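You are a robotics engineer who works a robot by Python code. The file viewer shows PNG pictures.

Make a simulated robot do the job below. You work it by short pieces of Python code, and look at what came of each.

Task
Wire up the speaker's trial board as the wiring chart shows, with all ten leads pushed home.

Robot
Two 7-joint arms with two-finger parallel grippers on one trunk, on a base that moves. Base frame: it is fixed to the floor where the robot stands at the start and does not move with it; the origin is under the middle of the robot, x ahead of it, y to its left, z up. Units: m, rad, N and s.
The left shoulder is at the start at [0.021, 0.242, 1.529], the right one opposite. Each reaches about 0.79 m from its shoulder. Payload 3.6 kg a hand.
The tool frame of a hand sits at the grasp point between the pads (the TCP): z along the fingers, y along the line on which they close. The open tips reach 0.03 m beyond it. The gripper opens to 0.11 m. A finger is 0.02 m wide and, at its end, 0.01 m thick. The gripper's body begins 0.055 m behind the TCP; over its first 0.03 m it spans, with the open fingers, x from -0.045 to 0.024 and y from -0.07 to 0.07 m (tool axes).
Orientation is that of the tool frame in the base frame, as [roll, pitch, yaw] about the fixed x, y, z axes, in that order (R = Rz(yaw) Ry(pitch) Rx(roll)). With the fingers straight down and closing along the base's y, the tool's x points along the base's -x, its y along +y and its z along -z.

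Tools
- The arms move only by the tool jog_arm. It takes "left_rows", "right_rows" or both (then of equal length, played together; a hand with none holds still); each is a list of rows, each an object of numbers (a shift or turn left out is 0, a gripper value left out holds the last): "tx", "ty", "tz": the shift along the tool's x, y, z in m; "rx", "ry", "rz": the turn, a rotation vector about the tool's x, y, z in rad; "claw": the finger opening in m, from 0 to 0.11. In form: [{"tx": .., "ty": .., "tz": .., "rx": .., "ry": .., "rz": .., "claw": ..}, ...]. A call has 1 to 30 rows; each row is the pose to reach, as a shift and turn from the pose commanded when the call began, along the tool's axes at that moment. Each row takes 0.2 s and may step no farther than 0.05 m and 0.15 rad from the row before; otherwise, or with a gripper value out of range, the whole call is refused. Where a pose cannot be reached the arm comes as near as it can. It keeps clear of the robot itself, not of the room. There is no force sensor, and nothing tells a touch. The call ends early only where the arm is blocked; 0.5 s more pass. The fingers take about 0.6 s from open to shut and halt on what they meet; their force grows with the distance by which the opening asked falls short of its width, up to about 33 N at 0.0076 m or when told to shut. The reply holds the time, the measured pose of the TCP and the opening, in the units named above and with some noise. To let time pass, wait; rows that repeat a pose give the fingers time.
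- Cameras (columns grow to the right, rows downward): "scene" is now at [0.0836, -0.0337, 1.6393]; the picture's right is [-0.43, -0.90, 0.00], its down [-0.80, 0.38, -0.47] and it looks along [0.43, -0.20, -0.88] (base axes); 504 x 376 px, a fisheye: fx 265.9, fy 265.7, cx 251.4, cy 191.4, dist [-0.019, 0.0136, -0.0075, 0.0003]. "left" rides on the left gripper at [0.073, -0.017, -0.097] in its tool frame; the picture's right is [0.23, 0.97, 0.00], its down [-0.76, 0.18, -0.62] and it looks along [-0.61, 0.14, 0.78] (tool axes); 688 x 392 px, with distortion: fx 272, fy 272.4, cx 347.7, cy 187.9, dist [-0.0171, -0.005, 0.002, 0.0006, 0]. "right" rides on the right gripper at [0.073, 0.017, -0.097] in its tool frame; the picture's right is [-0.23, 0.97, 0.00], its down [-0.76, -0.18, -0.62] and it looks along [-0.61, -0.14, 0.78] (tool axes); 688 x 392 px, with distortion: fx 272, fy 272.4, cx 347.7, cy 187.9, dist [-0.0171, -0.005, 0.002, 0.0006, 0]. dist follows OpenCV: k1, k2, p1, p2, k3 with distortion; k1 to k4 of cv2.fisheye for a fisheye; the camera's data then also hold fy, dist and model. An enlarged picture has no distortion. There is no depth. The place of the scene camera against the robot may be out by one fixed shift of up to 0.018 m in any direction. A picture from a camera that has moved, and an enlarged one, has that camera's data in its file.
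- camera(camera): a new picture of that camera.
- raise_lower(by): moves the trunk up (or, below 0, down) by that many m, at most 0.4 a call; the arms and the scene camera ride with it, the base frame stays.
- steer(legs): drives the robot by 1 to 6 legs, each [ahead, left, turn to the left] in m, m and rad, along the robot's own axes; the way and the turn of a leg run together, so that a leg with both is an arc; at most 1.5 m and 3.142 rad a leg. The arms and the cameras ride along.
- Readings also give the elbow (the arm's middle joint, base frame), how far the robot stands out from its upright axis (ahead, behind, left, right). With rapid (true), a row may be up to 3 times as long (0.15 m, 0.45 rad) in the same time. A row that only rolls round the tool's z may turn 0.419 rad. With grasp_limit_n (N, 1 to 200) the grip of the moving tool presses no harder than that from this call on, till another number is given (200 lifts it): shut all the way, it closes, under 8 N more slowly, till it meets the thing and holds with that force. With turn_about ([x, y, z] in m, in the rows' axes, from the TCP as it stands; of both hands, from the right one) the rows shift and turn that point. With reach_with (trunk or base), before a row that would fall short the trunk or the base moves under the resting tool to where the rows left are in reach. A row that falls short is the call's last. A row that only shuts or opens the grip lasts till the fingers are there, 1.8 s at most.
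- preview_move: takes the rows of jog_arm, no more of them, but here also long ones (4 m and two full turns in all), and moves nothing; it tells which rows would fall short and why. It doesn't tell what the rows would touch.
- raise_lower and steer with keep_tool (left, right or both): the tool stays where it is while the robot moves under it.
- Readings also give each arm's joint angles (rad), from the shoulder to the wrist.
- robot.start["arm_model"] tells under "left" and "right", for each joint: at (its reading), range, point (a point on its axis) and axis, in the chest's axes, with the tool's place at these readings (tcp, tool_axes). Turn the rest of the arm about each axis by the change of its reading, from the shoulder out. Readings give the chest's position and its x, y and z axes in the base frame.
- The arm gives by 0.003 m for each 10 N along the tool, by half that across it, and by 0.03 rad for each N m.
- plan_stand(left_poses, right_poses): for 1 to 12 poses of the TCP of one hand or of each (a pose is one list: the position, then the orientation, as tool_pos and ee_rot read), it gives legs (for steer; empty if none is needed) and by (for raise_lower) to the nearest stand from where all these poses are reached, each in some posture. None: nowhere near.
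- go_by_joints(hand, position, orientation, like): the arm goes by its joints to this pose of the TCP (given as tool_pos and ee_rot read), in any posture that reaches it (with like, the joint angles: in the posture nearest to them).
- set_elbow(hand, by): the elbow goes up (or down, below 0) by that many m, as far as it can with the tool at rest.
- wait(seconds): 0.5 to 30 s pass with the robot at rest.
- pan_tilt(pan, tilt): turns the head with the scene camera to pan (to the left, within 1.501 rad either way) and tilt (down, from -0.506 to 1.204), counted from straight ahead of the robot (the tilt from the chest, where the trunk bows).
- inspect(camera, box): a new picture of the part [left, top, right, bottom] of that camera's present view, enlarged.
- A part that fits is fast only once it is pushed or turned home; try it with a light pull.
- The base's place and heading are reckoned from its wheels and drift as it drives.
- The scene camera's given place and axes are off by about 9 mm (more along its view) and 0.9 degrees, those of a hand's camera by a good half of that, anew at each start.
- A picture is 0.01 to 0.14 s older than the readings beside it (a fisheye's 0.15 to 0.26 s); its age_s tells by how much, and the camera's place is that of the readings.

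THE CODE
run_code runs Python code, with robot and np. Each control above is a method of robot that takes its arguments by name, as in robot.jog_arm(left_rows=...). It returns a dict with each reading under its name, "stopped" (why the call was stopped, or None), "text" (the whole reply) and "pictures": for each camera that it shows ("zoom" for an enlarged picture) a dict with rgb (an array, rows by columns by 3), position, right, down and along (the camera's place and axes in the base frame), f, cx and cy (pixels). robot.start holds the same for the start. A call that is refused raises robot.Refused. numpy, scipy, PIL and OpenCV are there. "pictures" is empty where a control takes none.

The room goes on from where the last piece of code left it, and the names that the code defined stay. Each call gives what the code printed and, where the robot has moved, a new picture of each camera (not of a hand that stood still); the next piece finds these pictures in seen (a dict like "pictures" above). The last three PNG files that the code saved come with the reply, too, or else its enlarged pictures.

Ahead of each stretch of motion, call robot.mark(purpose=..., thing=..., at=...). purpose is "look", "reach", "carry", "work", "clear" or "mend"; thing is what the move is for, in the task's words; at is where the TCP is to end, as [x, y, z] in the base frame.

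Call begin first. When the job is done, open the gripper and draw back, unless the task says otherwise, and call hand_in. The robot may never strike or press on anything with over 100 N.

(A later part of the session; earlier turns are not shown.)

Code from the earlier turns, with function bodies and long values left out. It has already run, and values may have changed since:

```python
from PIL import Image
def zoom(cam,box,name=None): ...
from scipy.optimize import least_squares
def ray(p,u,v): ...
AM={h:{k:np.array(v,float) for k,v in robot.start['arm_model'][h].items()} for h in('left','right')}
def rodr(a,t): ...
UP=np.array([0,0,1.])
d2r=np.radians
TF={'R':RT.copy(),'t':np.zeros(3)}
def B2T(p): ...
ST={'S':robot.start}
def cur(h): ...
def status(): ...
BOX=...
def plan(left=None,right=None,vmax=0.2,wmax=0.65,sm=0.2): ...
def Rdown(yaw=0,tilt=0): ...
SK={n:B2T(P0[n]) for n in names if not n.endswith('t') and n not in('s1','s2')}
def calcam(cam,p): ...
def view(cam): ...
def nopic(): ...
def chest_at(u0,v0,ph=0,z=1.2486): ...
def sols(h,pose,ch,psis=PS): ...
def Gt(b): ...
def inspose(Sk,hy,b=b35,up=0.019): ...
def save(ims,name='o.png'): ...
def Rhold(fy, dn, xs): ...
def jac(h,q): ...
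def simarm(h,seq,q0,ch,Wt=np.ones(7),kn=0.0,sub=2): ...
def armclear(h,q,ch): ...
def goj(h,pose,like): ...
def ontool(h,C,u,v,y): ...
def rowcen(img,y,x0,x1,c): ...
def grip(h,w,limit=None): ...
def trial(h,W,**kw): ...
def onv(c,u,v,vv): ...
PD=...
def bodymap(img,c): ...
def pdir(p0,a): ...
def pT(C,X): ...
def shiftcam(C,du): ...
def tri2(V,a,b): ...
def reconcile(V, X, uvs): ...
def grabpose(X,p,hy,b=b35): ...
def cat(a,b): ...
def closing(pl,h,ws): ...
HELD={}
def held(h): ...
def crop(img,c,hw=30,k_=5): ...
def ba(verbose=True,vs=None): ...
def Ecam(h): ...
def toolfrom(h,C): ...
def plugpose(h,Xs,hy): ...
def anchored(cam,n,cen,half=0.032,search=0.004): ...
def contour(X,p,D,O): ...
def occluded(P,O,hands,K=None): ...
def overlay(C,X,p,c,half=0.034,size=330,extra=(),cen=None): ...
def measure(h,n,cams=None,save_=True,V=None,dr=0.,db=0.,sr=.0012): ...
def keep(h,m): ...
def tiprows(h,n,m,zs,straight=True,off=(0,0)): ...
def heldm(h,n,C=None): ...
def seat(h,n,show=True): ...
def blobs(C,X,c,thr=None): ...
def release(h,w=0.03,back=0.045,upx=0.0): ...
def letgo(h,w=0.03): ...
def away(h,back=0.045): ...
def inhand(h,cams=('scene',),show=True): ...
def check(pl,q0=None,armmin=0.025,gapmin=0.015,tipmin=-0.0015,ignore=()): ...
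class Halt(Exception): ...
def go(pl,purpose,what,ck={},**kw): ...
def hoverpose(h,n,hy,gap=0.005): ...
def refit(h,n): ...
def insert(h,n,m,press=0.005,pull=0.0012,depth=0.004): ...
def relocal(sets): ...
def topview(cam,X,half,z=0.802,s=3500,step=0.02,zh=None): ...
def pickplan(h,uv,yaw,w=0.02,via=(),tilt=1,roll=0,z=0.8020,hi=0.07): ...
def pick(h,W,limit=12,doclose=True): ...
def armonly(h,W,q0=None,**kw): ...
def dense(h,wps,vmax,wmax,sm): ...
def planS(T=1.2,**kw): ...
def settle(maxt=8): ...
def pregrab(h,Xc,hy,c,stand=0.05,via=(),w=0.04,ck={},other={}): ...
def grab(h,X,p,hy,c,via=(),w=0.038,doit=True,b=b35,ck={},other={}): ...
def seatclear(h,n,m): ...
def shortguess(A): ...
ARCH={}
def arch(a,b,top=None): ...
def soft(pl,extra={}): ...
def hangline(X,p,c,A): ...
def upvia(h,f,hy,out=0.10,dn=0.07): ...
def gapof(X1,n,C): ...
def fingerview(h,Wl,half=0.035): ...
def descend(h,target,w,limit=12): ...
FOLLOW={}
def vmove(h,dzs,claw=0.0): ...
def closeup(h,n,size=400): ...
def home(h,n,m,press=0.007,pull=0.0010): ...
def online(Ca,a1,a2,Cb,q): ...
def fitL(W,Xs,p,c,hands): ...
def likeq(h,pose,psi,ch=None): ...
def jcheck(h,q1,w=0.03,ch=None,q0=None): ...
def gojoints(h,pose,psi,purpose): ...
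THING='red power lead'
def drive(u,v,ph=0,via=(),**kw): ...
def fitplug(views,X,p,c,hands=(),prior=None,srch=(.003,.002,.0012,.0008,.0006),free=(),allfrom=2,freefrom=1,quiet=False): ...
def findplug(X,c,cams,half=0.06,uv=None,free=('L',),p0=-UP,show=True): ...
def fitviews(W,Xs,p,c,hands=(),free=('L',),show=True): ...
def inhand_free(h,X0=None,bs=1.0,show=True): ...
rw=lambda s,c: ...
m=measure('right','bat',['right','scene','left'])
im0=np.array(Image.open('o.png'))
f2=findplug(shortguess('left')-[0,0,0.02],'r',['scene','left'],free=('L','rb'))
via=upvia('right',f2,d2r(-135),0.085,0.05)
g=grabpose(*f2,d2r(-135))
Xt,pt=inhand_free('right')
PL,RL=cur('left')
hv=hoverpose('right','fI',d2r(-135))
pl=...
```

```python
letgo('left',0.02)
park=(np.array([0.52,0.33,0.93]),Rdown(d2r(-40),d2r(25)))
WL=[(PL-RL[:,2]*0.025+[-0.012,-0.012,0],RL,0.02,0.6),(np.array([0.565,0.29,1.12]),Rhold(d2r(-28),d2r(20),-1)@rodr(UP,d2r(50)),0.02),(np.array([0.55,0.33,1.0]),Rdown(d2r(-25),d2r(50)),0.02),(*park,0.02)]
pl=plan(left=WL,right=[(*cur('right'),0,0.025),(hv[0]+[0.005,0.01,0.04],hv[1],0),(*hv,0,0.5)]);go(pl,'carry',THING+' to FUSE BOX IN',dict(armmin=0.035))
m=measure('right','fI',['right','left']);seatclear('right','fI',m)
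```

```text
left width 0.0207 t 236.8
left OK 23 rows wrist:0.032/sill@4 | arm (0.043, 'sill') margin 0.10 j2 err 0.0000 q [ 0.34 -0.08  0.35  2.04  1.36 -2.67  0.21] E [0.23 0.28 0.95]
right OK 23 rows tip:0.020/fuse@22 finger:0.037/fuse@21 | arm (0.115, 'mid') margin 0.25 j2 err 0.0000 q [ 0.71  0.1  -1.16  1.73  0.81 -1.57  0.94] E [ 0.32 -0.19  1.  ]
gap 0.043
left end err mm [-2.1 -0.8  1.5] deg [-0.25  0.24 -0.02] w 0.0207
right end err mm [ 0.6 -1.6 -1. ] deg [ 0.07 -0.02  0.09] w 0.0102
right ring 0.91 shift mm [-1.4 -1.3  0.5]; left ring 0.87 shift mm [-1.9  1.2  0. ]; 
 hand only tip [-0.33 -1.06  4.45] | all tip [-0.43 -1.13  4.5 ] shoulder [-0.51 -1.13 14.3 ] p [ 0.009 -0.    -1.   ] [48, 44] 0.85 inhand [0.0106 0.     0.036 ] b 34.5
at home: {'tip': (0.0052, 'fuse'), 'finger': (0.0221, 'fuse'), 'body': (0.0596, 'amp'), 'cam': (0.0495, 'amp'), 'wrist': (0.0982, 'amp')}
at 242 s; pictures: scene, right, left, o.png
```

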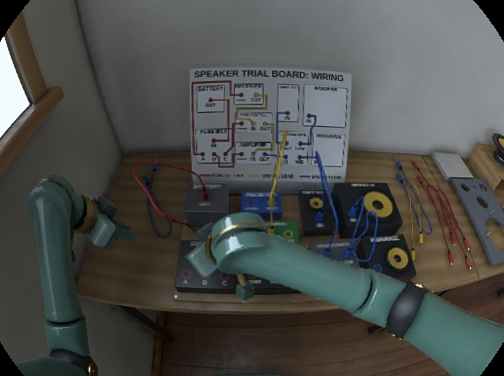

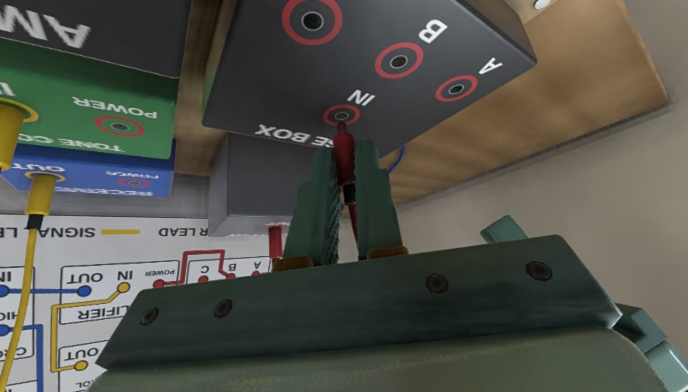

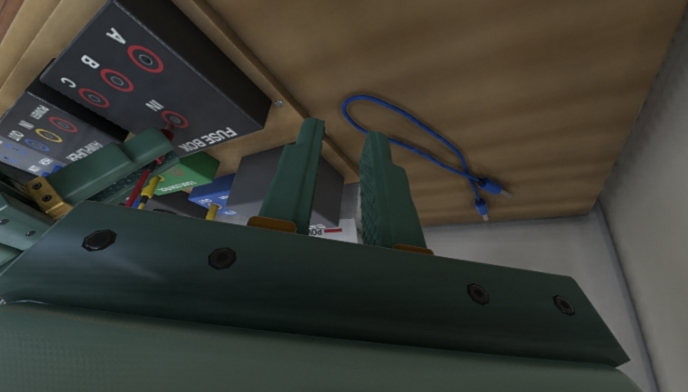

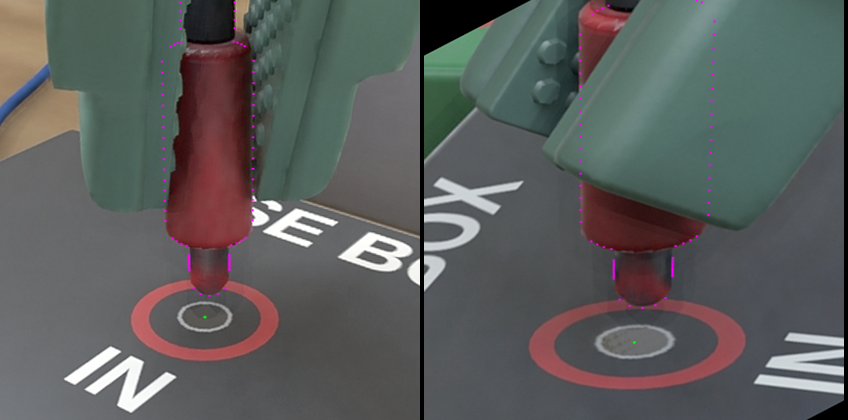

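```python
insert('right','fI',m)
letgo('right')
wait_r=inspose([0.43,0.02,0.96],d2r(-125))
go(plan(right=away('right',0.055)+[(*wait_r,0.04)]),'clear',THING,dict(ignore=['fI']))
save([zoom('scene',[110,130,250,280])['rgb'],view('right')['rgb']],'z1.png')
```

```text
right ring 0.86 shift mm [-1.7 -1.   0.5]; 
 entered: tip [ 0.11  0.1  -2.2 ] slip [0.02 0.01 0.04]
right ring 0.71 shift mm [-2.5 -1.3  0.2]; 
 pressed: gap -0.21 slip [0.01 0.   0.01]
right ring 0.72 shift mm [-2.3 -1.2  0.6]; 
 pulled: gap -0.37
fI HOME
right width 0.0303 t 246.7
right OK 10 rows tip:0.005/fuse@0 finger:0.022/fuse@0 | arm (0.115, 'mid') margin 0.10 j4 err 0.0000 q [ 0.69  0.56 -0.97  2.41  1.28 -1.85  0.99] E [ 0.3  -0.33  1.02]
gap 0.097
right end err mm [-1.7  0.5  0.2] deg [-0.04 -0.06  0.1 ] w 0.0395
at 249 s; pictures: scene, right, o.png, z1.png
```

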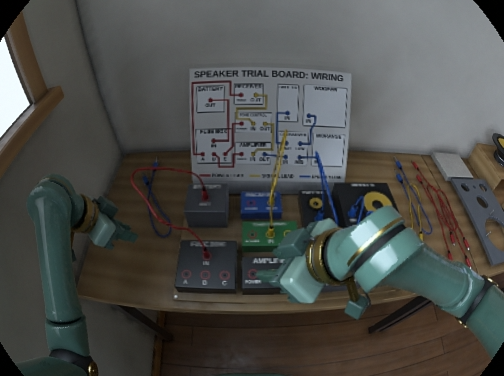

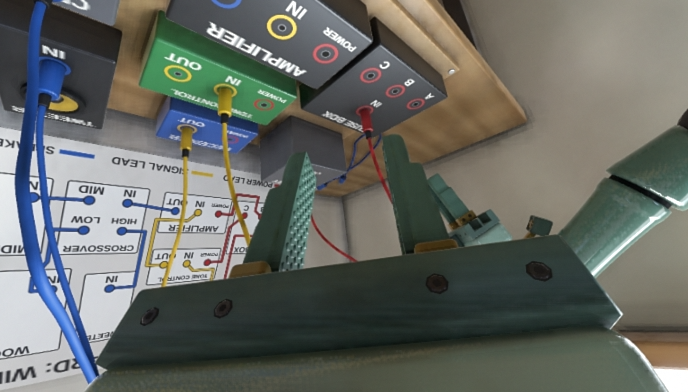

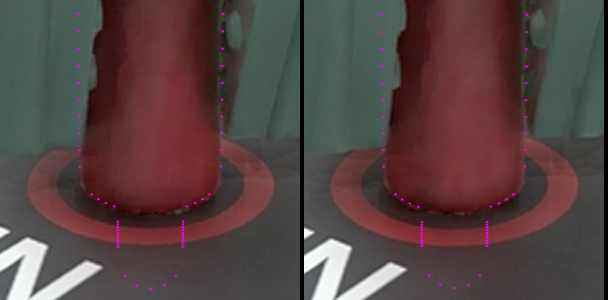

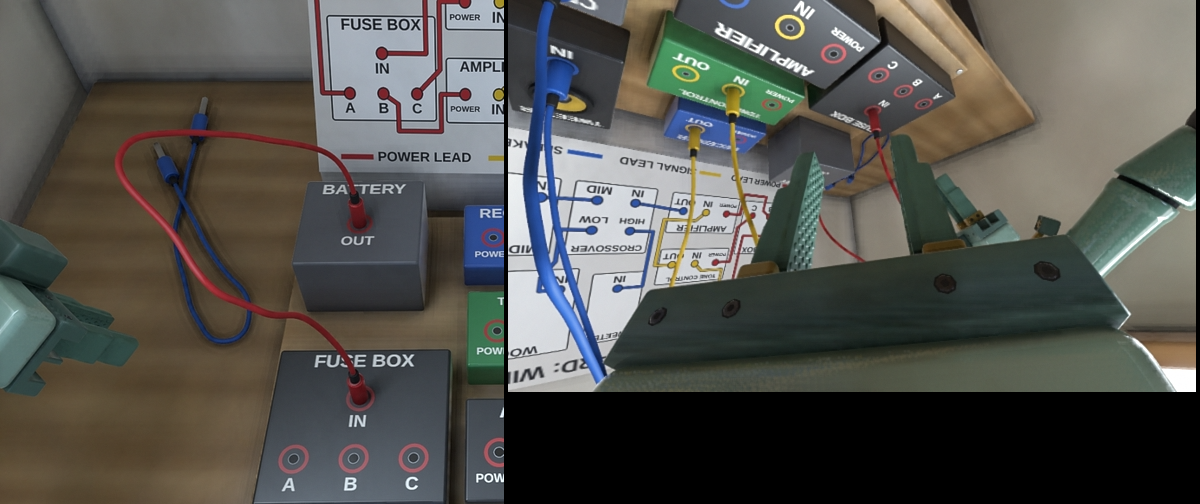

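```python
def archfit(name,a,b,C,px,z0=1.08,Lc=0.48):
    O=B2T(C['position']);px=np.array(px,float);s=np.r_[0,np.cumsum(np.linalg.norm(np.diff(px,axis=0),axis=1))];t=np.linspace(0,s[-1],22)[1:-1]
    from scipy.interpolate import CubicSpline
    q=CubicSpline(s,px)(t);D=np.array([TF['R'].T@ray(C,*x) for x in q]);A,B=SK[a]+[0,0,.039],SK[b]+[0,0,.039]
    zi=A[2]+(B[2]-A[2])*t/s[-1]+(z0-A[2])*np.sin(np.pi*t/s[-1]);r0=(zi-O[2])/D[:,2]
    def cur_(r): return np.r_[[A-UP*.01],[A],O+D*r[:,None],[B],[B-UP*.01]]
    def f(r):
        P=cur_(r);d=np.diff(P,axis=0);l=np.linalg.norm(d,axis=1);T=d/l[:,None];return np.r_[(np.diff(T,axis=0)/np.sqrt(l[1:]+l[:-1])[:,None]).ravel(),(l[1:-1].sum()-Lc)*1000]
    P=cur_(least_squares(f,r0).x)[1:-1];s=np.r_[0,np.cumsum(np.linalg.norm(np.diff(P,axis=0),axis=1))];ARCH[name]=np.array([np.interp(np.linspace(0,s[-1],50),s,P[:,j]) for j in range(3)]).T
    print(name,ARCH[name][[5,12,19,25,31,38,44]].round(3).tolist())
Cz=calcam('scene',zoom('scene',[110,130,250,280]))
archfit('bat-fI','bat','fI',Cz,[(357,195),(335,160),(280,142),(215,133),(150,134),(119,157),(135,195),(175,240),(215,290),(260,314),(310,320),(345,355),(356,372)])
save([topview('scene',(0.70,0.33),0.16,s=2500,zh=0.14)[:,150:650],topview('left',(0.70,0.33),0.16,s=2500,zh=0.1)[:,150:650]])
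```

```text
bat-fI [[0.642, 0.181, 0.967], [0.616, 0.226, 1.011], [0.576, 0.263, 1.052], [0.524, 0.256, 1.067], [0.489, 0.219, 1.041], [0.492, 0.185, 0.985], [0.507, 0.164, 0.933]]
at 249 s; pictures: o.png
```

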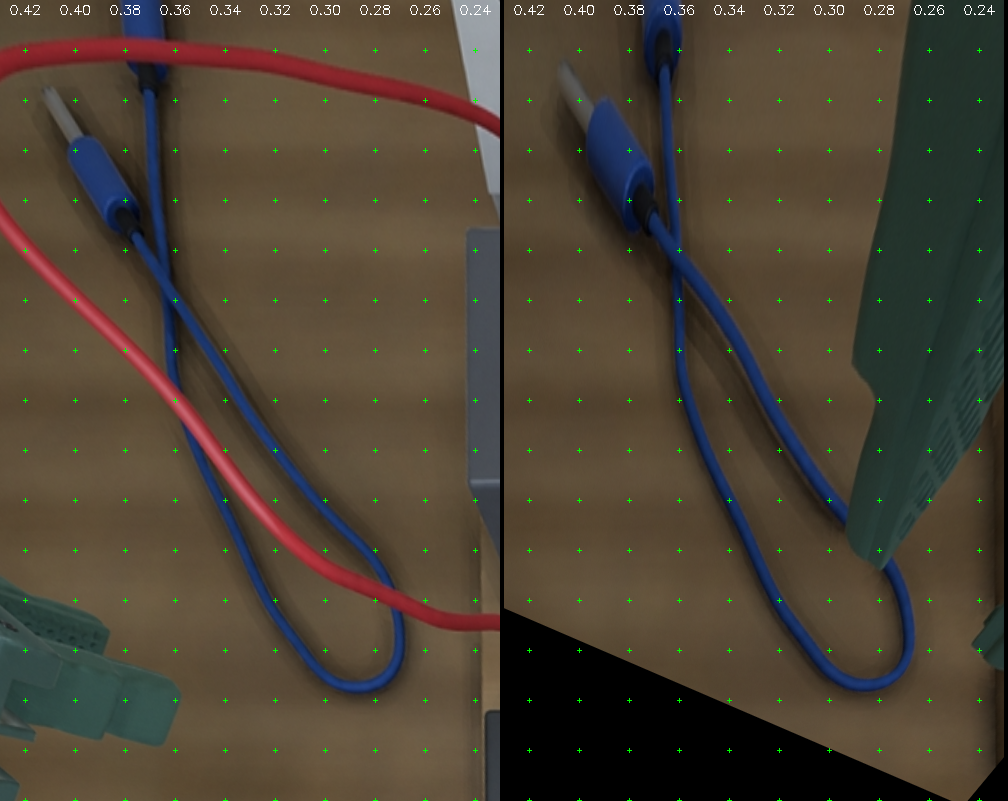

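```python
import inspect as _ins
status()
names=[k for k,v in globals().items() if callable(v) and getattr(v,'__module__',None) in (None,'__main__',globals().get('__name__')) and not k.startswith('_')]
print(names)
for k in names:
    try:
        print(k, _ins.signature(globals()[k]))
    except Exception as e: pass
```

```text
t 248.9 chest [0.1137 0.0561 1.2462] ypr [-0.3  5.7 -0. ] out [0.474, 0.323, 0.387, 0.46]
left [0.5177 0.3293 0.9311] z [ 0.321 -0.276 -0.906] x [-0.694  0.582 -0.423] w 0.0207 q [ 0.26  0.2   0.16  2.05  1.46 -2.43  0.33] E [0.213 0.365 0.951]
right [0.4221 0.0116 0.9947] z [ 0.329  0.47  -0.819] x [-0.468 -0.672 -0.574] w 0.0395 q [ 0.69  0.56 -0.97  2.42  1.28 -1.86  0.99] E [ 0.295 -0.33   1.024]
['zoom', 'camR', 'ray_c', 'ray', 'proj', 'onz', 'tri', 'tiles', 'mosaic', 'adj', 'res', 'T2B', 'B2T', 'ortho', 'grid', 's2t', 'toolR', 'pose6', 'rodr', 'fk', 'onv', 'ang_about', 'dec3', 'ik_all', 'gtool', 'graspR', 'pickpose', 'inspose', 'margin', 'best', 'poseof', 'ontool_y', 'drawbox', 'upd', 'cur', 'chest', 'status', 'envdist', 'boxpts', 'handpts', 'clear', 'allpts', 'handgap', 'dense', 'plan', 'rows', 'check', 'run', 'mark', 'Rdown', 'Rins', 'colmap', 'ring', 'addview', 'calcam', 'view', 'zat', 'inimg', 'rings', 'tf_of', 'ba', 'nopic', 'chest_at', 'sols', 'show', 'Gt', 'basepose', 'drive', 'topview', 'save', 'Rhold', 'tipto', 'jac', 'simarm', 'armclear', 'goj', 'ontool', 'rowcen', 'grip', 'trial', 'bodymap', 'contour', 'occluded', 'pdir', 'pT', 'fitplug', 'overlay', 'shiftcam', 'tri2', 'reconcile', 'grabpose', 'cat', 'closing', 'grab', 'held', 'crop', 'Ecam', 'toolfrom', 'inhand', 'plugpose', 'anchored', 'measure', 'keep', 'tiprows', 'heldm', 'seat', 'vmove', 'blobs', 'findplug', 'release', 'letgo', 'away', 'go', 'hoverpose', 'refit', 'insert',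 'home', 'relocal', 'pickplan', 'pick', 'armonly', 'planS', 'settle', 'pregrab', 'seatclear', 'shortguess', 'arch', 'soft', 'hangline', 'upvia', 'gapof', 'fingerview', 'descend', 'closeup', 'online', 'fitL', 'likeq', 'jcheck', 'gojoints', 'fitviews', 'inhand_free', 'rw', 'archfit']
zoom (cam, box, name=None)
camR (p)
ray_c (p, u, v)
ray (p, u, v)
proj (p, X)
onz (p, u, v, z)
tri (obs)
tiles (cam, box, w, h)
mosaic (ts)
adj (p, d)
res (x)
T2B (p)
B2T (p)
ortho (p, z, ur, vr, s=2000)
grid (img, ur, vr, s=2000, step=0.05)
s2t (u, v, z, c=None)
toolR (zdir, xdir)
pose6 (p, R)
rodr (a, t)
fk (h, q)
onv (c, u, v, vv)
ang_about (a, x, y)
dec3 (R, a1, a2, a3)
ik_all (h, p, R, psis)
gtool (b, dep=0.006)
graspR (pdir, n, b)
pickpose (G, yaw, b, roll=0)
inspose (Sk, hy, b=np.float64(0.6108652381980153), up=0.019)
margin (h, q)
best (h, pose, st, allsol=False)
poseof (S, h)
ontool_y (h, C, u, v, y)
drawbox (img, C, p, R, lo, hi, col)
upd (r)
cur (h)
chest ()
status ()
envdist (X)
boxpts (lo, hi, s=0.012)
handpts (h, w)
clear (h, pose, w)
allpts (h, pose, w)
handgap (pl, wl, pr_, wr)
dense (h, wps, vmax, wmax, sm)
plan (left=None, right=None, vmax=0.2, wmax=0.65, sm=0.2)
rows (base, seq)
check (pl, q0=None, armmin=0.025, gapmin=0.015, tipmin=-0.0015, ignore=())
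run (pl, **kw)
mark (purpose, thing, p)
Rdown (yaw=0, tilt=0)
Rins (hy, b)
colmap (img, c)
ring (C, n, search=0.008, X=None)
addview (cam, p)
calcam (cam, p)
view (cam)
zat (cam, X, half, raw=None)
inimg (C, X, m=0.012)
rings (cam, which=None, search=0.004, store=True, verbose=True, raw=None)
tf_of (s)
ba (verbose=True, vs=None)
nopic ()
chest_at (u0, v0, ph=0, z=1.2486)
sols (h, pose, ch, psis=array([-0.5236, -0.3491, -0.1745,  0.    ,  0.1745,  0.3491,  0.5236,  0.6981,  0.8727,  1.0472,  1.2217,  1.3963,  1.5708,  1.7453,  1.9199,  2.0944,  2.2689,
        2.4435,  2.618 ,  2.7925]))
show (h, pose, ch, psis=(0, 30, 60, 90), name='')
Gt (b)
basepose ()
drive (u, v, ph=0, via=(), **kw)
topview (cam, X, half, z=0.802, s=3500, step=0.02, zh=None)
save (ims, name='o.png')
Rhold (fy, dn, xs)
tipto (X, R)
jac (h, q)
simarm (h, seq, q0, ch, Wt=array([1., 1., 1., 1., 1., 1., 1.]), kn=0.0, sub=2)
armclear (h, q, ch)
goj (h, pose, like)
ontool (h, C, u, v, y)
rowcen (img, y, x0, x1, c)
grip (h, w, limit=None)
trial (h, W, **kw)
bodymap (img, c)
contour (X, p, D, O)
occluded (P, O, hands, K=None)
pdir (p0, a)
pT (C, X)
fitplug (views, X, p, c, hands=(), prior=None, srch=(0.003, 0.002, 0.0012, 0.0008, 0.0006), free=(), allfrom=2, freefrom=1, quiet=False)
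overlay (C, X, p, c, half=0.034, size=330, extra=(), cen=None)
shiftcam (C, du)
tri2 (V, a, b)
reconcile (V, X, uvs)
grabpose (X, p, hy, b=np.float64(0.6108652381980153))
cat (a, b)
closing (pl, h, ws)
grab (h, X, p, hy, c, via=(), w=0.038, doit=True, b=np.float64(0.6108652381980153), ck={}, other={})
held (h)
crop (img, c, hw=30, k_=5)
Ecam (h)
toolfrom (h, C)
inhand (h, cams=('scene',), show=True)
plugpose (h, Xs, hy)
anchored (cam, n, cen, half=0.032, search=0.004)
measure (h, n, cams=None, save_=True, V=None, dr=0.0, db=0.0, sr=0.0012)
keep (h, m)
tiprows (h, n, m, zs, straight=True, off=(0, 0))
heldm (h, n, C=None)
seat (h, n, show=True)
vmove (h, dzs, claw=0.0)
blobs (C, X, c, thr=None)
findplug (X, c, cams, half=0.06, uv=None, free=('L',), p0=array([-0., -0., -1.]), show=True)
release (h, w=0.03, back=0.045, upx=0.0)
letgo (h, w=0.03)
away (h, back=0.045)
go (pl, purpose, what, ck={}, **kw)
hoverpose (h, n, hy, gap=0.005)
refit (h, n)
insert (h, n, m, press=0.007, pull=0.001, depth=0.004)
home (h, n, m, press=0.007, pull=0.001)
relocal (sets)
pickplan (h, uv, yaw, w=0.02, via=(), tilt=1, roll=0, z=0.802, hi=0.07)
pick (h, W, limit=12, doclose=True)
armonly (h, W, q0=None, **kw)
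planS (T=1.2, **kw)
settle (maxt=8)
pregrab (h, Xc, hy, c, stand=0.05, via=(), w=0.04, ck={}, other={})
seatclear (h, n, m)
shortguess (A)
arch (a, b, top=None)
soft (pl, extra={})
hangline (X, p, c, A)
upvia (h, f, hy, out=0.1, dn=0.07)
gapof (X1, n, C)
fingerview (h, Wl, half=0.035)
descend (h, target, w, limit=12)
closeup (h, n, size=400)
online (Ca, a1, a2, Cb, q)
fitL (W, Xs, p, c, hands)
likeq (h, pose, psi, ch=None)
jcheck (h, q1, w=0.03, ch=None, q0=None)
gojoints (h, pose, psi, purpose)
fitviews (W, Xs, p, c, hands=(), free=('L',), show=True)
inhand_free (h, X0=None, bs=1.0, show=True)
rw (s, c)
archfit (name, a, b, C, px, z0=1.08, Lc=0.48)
at 249 s; pictures: none, as the robot has not moved
```

```python
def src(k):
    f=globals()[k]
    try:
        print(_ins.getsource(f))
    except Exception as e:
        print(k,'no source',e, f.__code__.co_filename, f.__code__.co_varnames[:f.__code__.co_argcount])
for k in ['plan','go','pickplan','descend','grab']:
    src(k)
```

```text
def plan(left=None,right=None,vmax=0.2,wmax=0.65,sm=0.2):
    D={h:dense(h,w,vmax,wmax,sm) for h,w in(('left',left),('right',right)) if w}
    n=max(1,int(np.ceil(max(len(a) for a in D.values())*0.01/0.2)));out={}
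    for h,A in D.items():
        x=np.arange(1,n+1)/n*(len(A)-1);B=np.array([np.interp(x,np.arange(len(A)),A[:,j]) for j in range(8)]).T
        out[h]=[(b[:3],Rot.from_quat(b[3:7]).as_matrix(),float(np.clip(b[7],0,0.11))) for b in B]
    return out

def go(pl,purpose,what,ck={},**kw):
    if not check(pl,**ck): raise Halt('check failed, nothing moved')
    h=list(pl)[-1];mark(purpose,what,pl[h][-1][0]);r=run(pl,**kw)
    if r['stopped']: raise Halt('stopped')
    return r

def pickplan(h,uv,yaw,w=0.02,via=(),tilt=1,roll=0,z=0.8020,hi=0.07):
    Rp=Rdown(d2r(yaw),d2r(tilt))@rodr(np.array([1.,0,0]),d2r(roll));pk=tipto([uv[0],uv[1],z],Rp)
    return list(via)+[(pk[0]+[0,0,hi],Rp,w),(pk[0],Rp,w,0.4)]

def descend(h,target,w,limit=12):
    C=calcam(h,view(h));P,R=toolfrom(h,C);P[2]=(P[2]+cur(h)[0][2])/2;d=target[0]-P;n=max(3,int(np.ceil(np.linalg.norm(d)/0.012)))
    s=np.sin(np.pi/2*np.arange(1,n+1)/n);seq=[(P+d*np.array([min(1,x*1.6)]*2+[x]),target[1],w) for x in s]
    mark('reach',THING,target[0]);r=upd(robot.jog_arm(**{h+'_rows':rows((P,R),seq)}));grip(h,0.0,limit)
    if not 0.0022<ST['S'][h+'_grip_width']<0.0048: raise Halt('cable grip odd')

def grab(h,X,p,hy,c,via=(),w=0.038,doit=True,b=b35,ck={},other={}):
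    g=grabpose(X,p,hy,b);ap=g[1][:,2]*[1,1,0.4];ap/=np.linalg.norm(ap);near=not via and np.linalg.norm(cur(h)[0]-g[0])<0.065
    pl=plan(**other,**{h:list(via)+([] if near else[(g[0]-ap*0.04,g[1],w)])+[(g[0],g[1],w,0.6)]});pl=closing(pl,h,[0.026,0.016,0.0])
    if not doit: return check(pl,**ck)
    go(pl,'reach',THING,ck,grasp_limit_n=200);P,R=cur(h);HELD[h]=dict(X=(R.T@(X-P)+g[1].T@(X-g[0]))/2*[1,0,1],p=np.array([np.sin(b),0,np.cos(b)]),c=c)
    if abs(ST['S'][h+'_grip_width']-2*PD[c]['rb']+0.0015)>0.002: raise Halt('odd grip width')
at 249 s; pictures: none, as the robot has not moved
```

```python
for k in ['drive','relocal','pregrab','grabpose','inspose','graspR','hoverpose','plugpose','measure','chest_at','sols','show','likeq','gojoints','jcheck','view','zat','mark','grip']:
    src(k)
print(PD, FOLLOW, list(ARCH))
C=view('scene'); save([C['rgb'],view('left')['rgb']])
```

```text
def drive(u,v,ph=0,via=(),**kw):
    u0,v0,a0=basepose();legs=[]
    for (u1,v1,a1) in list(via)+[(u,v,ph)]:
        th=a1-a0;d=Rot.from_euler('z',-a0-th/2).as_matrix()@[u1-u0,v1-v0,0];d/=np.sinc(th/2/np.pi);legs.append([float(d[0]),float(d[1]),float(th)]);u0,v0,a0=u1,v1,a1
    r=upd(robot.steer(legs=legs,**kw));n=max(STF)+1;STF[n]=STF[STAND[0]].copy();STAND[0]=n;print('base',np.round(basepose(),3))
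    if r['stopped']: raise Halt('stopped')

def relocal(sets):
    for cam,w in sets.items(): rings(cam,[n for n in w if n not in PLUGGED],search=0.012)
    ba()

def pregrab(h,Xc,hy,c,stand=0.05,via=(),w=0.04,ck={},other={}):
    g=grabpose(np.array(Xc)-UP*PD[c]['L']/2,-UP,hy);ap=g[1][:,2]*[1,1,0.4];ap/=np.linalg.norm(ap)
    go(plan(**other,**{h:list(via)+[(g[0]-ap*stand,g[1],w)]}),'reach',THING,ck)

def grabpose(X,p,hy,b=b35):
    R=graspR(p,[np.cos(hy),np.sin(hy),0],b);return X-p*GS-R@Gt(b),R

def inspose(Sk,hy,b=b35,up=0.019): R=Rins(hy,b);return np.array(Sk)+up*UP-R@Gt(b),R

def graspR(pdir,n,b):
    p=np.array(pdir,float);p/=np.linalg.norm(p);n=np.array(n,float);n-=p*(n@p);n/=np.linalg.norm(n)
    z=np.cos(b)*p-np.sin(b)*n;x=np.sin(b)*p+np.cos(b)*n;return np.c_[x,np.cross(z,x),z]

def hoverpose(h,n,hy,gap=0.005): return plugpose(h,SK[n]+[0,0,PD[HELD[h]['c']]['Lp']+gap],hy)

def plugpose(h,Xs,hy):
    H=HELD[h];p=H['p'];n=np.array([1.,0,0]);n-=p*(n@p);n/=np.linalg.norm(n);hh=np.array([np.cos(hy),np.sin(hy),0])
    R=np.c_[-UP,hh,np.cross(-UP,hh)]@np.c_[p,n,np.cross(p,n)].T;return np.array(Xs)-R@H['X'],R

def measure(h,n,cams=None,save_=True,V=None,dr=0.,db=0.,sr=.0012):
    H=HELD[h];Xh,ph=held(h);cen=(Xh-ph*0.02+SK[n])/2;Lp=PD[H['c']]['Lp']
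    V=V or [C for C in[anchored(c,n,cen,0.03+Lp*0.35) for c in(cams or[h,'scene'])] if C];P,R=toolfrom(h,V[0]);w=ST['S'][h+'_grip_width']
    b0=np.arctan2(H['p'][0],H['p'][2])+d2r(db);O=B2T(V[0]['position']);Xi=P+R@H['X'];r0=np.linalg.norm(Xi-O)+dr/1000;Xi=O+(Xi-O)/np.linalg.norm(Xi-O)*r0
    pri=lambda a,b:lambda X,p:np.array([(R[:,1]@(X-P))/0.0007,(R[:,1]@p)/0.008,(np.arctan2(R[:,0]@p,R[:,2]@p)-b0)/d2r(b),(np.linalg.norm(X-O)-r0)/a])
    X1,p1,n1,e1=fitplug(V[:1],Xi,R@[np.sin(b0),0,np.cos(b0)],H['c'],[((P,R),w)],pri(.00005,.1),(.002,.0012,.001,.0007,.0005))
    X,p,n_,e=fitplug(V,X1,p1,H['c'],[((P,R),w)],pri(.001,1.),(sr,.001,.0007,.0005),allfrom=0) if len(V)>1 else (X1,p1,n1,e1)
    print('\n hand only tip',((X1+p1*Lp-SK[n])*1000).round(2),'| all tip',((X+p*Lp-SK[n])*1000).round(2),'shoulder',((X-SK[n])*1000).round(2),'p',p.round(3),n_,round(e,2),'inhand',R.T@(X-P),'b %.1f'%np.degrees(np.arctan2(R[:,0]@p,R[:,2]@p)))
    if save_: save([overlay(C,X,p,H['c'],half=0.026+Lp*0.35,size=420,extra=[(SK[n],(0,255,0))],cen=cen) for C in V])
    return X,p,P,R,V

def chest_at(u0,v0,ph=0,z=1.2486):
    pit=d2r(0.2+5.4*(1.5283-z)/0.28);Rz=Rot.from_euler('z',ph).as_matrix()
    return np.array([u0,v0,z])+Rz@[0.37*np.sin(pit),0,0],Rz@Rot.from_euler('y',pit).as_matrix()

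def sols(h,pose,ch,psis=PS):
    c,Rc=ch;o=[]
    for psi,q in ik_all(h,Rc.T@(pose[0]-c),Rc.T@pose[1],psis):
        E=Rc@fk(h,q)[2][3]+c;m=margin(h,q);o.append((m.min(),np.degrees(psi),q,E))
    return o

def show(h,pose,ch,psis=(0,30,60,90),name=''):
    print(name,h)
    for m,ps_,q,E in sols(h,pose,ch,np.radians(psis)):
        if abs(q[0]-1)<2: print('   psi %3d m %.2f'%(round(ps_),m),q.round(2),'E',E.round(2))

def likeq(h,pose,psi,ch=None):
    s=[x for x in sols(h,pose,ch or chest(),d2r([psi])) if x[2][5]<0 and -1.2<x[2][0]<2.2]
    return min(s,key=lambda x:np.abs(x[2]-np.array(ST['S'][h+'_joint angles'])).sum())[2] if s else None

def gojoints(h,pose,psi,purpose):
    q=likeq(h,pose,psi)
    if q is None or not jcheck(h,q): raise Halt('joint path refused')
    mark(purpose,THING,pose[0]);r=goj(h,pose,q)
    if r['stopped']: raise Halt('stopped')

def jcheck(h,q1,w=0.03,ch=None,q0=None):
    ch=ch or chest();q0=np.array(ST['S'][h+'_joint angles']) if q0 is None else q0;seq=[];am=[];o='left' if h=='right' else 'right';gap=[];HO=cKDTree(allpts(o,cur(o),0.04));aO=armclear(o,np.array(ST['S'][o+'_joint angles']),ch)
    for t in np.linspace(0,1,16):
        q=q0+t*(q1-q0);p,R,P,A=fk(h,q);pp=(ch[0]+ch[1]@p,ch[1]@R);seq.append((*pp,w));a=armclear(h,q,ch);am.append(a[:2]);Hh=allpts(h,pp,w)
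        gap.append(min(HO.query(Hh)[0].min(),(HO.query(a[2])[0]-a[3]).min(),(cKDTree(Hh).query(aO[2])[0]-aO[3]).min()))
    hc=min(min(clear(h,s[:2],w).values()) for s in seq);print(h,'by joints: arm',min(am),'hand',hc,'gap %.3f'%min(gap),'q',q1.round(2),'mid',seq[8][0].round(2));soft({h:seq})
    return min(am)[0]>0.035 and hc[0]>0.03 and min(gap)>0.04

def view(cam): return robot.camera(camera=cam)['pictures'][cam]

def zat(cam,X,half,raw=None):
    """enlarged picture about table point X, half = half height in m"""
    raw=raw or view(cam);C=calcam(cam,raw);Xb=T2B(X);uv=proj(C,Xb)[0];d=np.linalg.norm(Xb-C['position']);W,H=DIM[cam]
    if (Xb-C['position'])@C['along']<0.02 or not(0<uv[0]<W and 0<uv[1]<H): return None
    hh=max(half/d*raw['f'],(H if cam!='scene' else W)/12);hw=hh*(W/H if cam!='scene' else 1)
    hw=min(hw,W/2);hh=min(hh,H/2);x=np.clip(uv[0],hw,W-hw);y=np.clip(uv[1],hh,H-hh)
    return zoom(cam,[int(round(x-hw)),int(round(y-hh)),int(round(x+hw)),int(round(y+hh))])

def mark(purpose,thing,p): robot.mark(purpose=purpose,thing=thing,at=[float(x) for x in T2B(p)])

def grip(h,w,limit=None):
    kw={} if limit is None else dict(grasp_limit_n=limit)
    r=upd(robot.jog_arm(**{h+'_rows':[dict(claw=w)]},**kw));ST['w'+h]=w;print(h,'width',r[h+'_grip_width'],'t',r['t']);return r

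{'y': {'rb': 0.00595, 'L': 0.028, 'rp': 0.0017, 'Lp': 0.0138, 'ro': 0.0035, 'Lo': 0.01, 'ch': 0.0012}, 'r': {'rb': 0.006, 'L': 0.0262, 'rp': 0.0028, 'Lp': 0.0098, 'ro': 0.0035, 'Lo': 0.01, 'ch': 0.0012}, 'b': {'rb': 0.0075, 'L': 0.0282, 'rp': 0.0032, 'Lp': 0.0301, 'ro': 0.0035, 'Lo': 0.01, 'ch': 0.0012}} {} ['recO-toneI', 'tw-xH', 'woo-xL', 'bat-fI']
at 249 s; pictures: o.png
```

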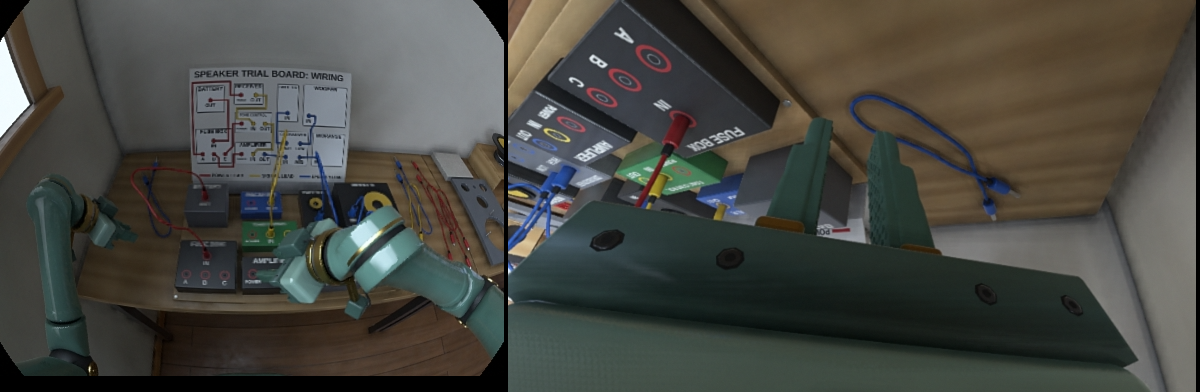

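```python
z1=zoom('scene',[180,60,360,200]);z2=zoom('scene',[100,130,240,250])
save([z1['rgb']],'a.png');save([z2['rgb']],'b.png');save([topview('left',(0.70,0.34),0.17,s=2500)],'c.png')
print(BOX)
```

```text
{'table': ((0.39, -2, 0.76), (0.945, 0.512, 0.8)), 'board': ((0.415, -0.34, 0.79), (0.72, 0.233, 0.811)), 'fuse': ((0.432, 0.09, 0.8), (0.553, 0.22, 0.846)), 'amp': ((0.432, -0.055, 0.8), (0.507, 0.075, 0.854)), 'xo': ((0.43, -0.19, 0.8), (0.545, -0.082, 0.843)), 'mid': ((0.428, -0.332, 0.8), (0.545, -0.208, 0.858)), 'midc': ((0.445, -0.33, 0.8), (0.52, -0.255, 0.868)), 'bat': ((0.61, 0.114, 0.8), (0.7, 0.219, 0.8826)), 'tone': ((0.54, -0.055, 0.8), (0.607, 0.075, 0.844)), 'rec': ((0.636, -0.012, 0.8), (0.705, 0.078, 0.8415)), 'tw': ((0.578, -0.145, 0.8), (0.69, -0.08, 0.847)), 'woo': ((0.57, -0.335, 0.8), (0.7, -0.168, 0.872)), 'wooc': ((0.58, -0.33, 0.8), (0.69, -0.22, 0.884)), 'lwall': ((-2, 0.53, 0), (2, 1, 3)), 'sill': ((-1, 0.487, 1.15), (0.725, 0.6, 1.2)), 'jamb': ((0.6, 0.505, 1.15), (0.7, 0.6, 2.5)), 'bwall': ((0.948, -2, 0), (2, 1, 3)), 'baffle': ((0.42, -0.92, 0.79), (0.85, -0.68, 0.85))}
at 249 s; pictures: a.png, b.png, c.png
```

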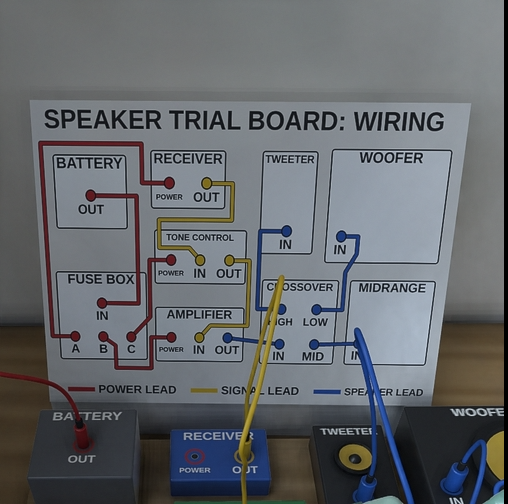

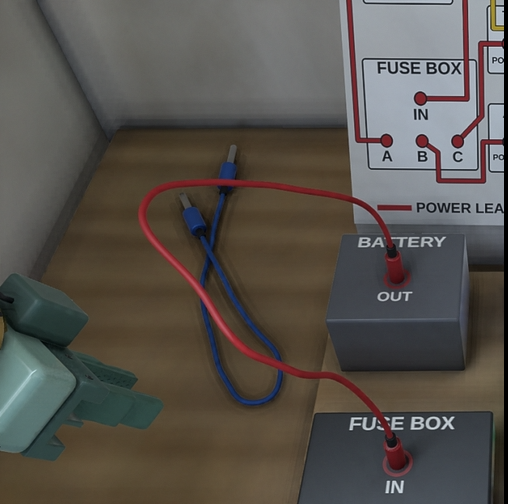

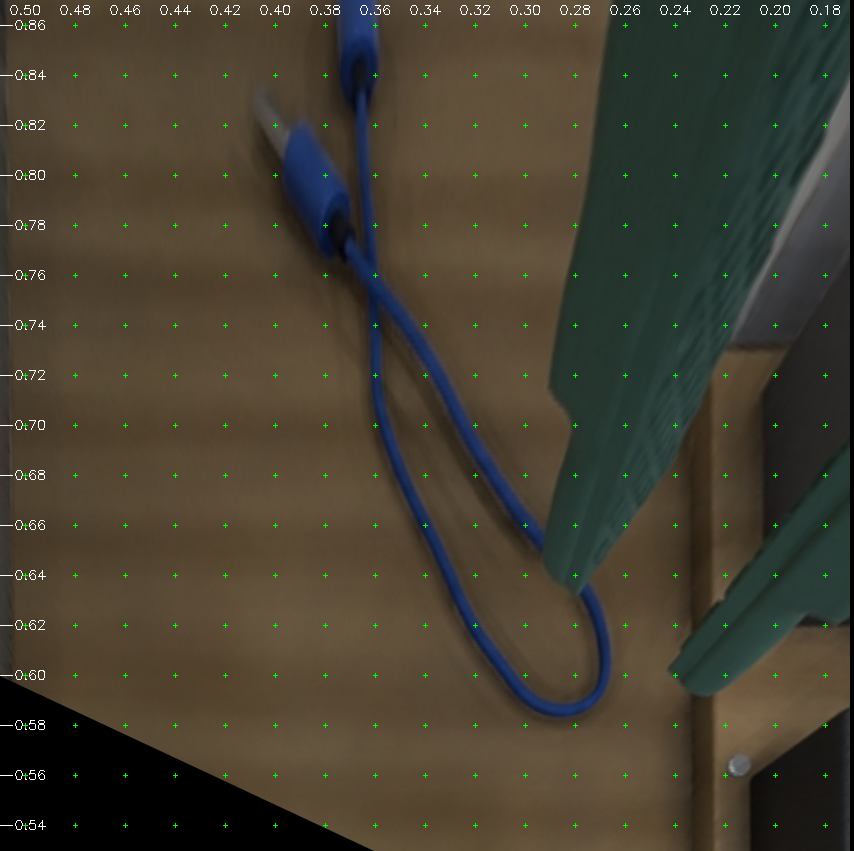

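```python
import linecache
fn=go.__code__.co_filename;print(fn, archfit.__code__.co_filename)
ks=[k for k in linecache.cache if k[:3]==fn[:3]];print(len(ks),ks[-5:])
```

```text
code55 code117
125 ['code120', 'code121', 'code122', 'code123', 'code124']
at 249 s; pictures: none, as the robot has not moved
```

```python
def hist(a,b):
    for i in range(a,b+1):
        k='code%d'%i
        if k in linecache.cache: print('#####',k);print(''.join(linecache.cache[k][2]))
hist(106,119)
```

```text
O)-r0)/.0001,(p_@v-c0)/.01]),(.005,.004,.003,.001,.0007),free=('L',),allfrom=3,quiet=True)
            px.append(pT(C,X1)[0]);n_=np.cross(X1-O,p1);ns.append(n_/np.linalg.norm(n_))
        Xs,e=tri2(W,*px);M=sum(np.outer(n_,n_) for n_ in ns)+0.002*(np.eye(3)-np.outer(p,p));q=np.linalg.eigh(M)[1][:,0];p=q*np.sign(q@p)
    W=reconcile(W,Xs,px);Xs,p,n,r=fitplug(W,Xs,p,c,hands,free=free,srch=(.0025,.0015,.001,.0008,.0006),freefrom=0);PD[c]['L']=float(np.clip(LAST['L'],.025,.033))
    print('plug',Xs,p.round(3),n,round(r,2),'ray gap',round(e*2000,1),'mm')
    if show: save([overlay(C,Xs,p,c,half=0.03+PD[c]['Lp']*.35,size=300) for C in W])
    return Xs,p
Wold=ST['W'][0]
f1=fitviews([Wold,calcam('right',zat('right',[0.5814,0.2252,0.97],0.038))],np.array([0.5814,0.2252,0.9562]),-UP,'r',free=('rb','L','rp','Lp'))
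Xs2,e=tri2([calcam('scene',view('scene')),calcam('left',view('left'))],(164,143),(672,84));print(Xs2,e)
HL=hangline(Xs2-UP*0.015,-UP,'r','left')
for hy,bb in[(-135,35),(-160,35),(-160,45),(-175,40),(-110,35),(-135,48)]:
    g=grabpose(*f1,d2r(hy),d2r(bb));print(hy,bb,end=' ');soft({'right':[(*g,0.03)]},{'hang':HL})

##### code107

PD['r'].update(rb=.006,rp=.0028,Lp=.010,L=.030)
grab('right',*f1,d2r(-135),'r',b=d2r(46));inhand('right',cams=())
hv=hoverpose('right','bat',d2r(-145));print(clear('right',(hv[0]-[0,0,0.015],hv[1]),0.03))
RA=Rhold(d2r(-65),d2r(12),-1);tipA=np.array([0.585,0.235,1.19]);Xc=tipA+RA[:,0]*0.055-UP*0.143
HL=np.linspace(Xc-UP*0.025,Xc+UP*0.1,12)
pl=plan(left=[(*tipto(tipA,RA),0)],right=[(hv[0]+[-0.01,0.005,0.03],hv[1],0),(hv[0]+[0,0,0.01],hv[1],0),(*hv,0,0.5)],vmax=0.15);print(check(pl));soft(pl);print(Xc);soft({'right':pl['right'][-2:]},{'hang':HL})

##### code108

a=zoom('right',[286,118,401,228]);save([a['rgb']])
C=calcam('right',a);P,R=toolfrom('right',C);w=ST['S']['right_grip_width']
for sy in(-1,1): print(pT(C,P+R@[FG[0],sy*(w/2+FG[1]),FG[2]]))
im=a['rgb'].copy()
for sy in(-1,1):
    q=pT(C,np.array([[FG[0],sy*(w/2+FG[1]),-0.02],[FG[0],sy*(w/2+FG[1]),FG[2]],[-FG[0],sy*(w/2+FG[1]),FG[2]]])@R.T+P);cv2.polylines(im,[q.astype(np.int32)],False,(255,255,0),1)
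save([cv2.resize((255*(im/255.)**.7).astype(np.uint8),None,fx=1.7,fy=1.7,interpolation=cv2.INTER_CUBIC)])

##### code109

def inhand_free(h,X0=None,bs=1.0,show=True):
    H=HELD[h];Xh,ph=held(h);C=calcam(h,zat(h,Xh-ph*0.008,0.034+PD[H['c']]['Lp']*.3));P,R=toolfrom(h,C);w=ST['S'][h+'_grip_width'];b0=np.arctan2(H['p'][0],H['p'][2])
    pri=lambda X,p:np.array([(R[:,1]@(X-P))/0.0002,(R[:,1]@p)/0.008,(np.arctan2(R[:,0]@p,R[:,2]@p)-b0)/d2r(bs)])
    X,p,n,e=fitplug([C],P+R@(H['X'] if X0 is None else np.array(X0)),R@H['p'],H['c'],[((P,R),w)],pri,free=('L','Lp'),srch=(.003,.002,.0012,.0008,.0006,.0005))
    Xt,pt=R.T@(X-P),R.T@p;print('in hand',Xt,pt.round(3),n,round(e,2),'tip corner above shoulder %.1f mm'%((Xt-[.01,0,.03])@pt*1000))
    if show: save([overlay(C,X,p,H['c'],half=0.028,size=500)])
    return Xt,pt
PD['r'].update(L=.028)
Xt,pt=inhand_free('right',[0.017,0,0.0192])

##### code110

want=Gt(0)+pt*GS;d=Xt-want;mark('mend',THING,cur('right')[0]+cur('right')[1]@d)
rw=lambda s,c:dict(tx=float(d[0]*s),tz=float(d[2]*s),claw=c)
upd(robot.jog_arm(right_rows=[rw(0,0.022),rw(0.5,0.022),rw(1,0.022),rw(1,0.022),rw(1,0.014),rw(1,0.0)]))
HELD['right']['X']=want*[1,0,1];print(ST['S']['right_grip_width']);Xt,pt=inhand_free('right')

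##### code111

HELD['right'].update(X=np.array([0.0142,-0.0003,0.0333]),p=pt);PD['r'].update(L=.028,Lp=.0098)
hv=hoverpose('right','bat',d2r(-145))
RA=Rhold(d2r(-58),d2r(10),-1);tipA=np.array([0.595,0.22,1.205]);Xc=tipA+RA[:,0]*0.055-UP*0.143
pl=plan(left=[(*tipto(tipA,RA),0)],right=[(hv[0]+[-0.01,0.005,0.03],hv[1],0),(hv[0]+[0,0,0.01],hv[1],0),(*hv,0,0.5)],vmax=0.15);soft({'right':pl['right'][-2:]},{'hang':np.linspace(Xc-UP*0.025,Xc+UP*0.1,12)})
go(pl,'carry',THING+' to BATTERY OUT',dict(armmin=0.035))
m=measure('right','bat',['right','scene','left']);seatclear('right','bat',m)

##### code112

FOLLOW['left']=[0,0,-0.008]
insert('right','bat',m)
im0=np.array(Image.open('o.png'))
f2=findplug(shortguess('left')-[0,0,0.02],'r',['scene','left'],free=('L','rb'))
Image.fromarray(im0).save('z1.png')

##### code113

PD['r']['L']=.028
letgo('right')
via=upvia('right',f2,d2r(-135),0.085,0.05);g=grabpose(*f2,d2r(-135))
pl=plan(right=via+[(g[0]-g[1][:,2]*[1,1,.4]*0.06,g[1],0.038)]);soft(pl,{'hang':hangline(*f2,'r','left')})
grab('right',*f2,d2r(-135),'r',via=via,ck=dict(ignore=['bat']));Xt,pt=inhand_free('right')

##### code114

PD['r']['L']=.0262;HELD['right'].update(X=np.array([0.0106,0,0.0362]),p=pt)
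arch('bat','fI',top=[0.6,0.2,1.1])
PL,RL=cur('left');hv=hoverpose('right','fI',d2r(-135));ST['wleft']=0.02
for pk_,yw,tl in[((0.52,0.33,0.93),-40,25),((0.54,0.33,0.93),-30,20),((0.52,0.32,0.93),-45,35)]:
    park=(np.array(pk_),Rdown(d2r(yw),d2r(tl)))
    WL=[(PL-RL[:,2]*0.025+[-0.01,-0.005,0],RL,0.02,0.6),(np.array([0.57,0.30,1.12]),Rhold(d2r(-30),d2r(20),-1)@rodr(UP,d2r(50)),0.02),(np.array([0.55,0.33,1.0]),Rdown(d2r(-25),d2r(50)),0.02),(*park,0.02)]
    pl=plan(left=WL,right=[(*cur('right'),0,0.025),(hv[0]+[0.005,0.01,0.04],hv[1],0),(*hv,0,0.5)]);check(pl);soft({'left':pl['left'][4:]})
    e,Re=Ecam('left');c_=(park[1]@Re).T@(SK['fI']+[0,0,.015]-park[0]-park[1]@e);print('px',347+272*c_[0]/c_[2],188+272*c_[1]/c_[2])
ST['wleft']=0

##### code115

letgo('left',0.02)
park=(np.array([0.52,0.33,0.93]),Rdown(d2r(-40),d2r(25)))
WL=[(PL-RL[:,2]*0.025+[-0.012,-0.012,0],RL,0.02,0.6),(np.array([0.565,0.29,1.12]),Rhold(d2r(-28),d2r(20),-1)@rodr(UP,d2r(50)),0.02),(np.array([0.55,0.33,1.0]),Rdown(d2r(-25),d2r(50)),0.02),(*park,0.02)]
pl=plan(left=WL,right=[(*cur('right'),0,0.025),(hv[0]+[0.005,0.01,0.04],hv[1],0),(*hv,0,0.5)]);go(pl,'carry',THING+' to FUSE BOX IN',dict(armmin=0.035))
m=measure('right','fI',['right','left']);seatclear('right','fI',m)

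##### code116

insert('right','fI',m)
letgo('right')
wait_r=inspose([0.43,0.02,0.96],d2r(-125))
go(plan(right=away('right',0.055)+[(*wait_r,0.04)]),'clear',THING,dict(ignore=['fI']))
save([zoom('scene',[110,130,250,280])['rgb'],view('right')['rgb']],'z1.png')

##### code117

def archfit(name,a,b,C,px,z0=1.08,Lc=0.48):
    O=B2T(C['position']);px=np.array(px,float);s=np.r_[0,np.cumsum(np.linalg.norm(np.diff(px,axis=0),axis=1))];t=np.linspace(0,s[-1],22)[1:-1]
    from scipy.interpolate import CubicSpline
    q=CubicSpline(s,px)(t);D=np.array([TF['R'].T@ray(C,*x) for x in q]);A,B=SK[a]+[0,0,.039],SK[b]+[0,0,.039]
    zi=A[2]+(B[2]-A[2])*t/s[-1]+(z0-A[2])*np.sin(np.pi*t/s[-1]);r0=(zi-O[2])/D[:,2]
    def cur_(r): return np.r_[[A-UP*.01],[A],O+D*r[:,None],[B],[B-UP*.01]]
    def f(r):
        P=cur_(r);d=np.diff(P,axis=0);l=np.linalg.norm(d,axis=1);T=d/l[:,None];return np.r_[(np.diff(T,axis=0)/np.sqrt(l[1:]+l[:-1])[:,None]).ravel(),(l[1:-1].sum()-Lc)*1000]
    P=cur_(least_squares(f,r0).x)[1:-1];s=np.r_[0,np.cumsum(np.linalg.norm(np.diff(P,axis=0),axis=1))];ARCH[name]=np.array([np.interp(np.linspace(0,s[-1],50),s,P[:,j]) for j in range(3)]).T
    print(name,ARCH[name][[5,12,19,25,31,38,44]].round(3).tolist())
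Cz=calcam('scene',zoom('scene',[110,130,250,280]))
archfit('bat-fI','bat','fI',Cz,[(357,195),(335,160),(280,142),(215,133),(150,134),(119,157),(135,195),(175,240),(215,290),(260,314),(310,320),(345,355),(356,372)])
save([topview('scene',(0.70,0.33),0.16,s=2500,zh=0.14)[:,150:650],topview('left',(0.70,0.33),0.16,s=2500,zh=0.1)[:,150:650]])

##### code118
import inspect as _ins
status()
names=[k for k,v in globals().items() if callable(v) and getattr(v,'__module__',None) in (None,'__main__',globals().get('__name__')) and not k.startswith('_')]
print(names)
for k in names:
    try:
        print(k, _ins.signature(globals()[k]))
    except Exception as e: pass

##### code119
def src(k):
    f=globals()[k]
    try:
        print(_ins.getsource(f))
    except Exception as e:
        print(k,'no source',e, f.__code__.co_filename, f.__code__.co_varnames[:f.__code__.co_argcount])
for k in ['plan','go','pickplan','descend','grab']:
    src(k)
at 249 s; pictures: none, as the robot has not moved
```

```python
print(AM['left']['range'].round(2).tolist(),AM['right']['range'].round(2).tolist())
def bestm(h,pose,ch,psis=np.radians(np.arange(-20,101,10)),am=0.035):
    o=[]
    for m_,ps_,q,E in sols(h,pose,ch,psis):
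        if q[5]<0 and -1.2<q[0]<2.2 and m_>0.0:
            a=armclear(h,q,ch)[0]
            if a>am:o.append((round(float(m_),2),int(round(ps_)),q,E))
    if not o: return '--'
    b=max(o,key=lambda x:x[0]);return '%.2f@%d[%d..%d]'%(b[0],b[1],min(x[1] for x in o),max(x[1] for x in o))
for u0,v0 in[(0.076,0.056),(0.10,0.056),(0.115,0.056),(0.115,0.02),(0.125,-0.02),(0.10,0.02),(0.06,0.0),(0.04,-0.04)]:
    ch=chest_at(u0,v0);print((u0,v0),'pickL',bestm('left',pickplan('left',(0.685,0.352),18)[1][:2],ch),'pickR',bestm('left',pickplan('left',(0.668,0.308),38)[1][:2],ch),
      '| xM',[bestm('right',inspose(SK['xM'],d2r(h_)),ch) for h_ in(-125,-140,-155)],'mid',[bestm('right',inspose(SK['mid'],d2r(h_)),ch) for h_ in(-100,-125)])
```

```text
[[-1.15, 2.97], [-0.4, 2.57], [-2.57, 2.57], [0.03, 2.51], [-2.86, 2.86], [-2.86, 2.86], [-3.0, 3.0]] [[-1.15, 2.97], [-0.4, 2.57], [-2.57, 2.57], [0.03, 2.51], [-2.86, 2.86], [-2.86, 2.86], [-3.0, 3.0]]
(0.076, 0.056) pickL 0.43@-10[-20..100] pickR 0.71@60[-20..100] | xM ['0.38@0[-20..100]', '0.30@0[-20..100]', '0.24@0[-20..100]'] mid ['0.62@30[10..100]', '0.43@0[-20..100]']
(0.1, 0.056) pickL 0.77@50[-20..60] pickR 0.85@70[-20..70] | xM ['0.31@0[-20..100]', '0.23@0[-20..100]', '0.17@-10[-20..100]'] mid ['0.54@30[10..100]', '0.36@0[-10..100]']
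(0.115, 0.056) pickL 0.87@60[-20..60] pickR 0.86@60[-20..60] | xM ['0.27@0[-20..100]', '0.19@-10[-20..100]', '0.13@-10[-20..100]'] mid ['0.50@30[10..100]', '0.32@0[-10..100]']
(0.115, 0.02) pickL 0.86@50[-20..70] pickR 0.95@70[-20..70] | xM ['0.24@0[-20..100]', '0.17@-10[-20..100]', '0.13@-10[-20..100]'] mid ['0.44@20[10..100]', '0.27@0[-20..100]']
(0.125, -0.02) pickL 0.87@50[-20..100] pickR 1.07@80[-20..80] | xM ['0.21@-10[-20..100]', '0.15@-10[-20..100]', '0.12@-20[-20..100]'] mid ['0.36@10[0..100]', '0.20@-10[-20..100]']
(0.1, 0.02) pickL 0.72@40[-20..100] pickR 0.92@80[-20..80] | xM ['0.28@0[-20..100]', '0.21@-10[-20..100]', '0.17@-10[-20..100]'] mid ['0.48@20[10..100]', '0.31@0[-20..100]']
(0.06, 0.0) pickL -- pickR 0.41@-20[-20..100] | xM ['0.40@0[-20..100]', '0.33@0[-20..100]', '0.28@0[-20..100]'] mid ['0.60@20[0..100]', '0.41@0[-20..100]']
(0.04, -0.04) pickL -- pickR -- | xM ['0.47@10[-20..100]', '0.40@0[-20..100]', '0.37@0[-20..100]'] mid ['0.63@20[-10..100]', '0.45@10[-20..100]']
at 249 s; pictures: none, as the robot has not moved
```

```python
THING='blue speaker lead'
save([topview('scene',(0.68,0.32),0.06,s=5000,step=0.01),topview('left',(0.68,0.32),0.06,s=5000,step=0.01)])
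Wp=pickplan('left',(0.672,0.313),36,w=0.02,hi=0.03)
wait_r=inspose([0.425,-0.275,0.985],d2r(-120))
WR=[(*inspose([0.415,-0.08,0.965],d2r(-122)),0.04),(*inspose([0.41,-0.19,0.975],d2r(-120)),0.04),(*wait_r,0.04)]
WL=[(np.array([0.61,0.36,0.92]),Rdown(d2r(0),d2r(14)),0.02),(Wp[0][0]+[0,0.005,0.025],Wp[0][1],0.02),Wp[0]+(0.5,)]
pl=plan(left=WL,right=WR);print(check(pl));soft(pl);nopic()
```

```text
left OK 17 rows tip:0.030/table@16 | arm (0.073, 'sill') margin 0.42 j2 err 0.0000 q [ 0.91  0.02  0.02  0.87  0.68 -2.04  1.29] E [0.38 0.3  1.05]
right BAD 17 rows  | arm (0.149, 'mid') margin 0.00 j4 err 0.0056 q [ 0.38  1.83 -0.71  2.26  2.17 -0.69 -0.64] E [ 0.13 -0.49  1.31]
gap 0.241
False
left soft {'bat-fI': '0.019@13'}
right soft {'tw-xH': '0.027@6'}
at 249 s; pictures: o.png, n.png
```

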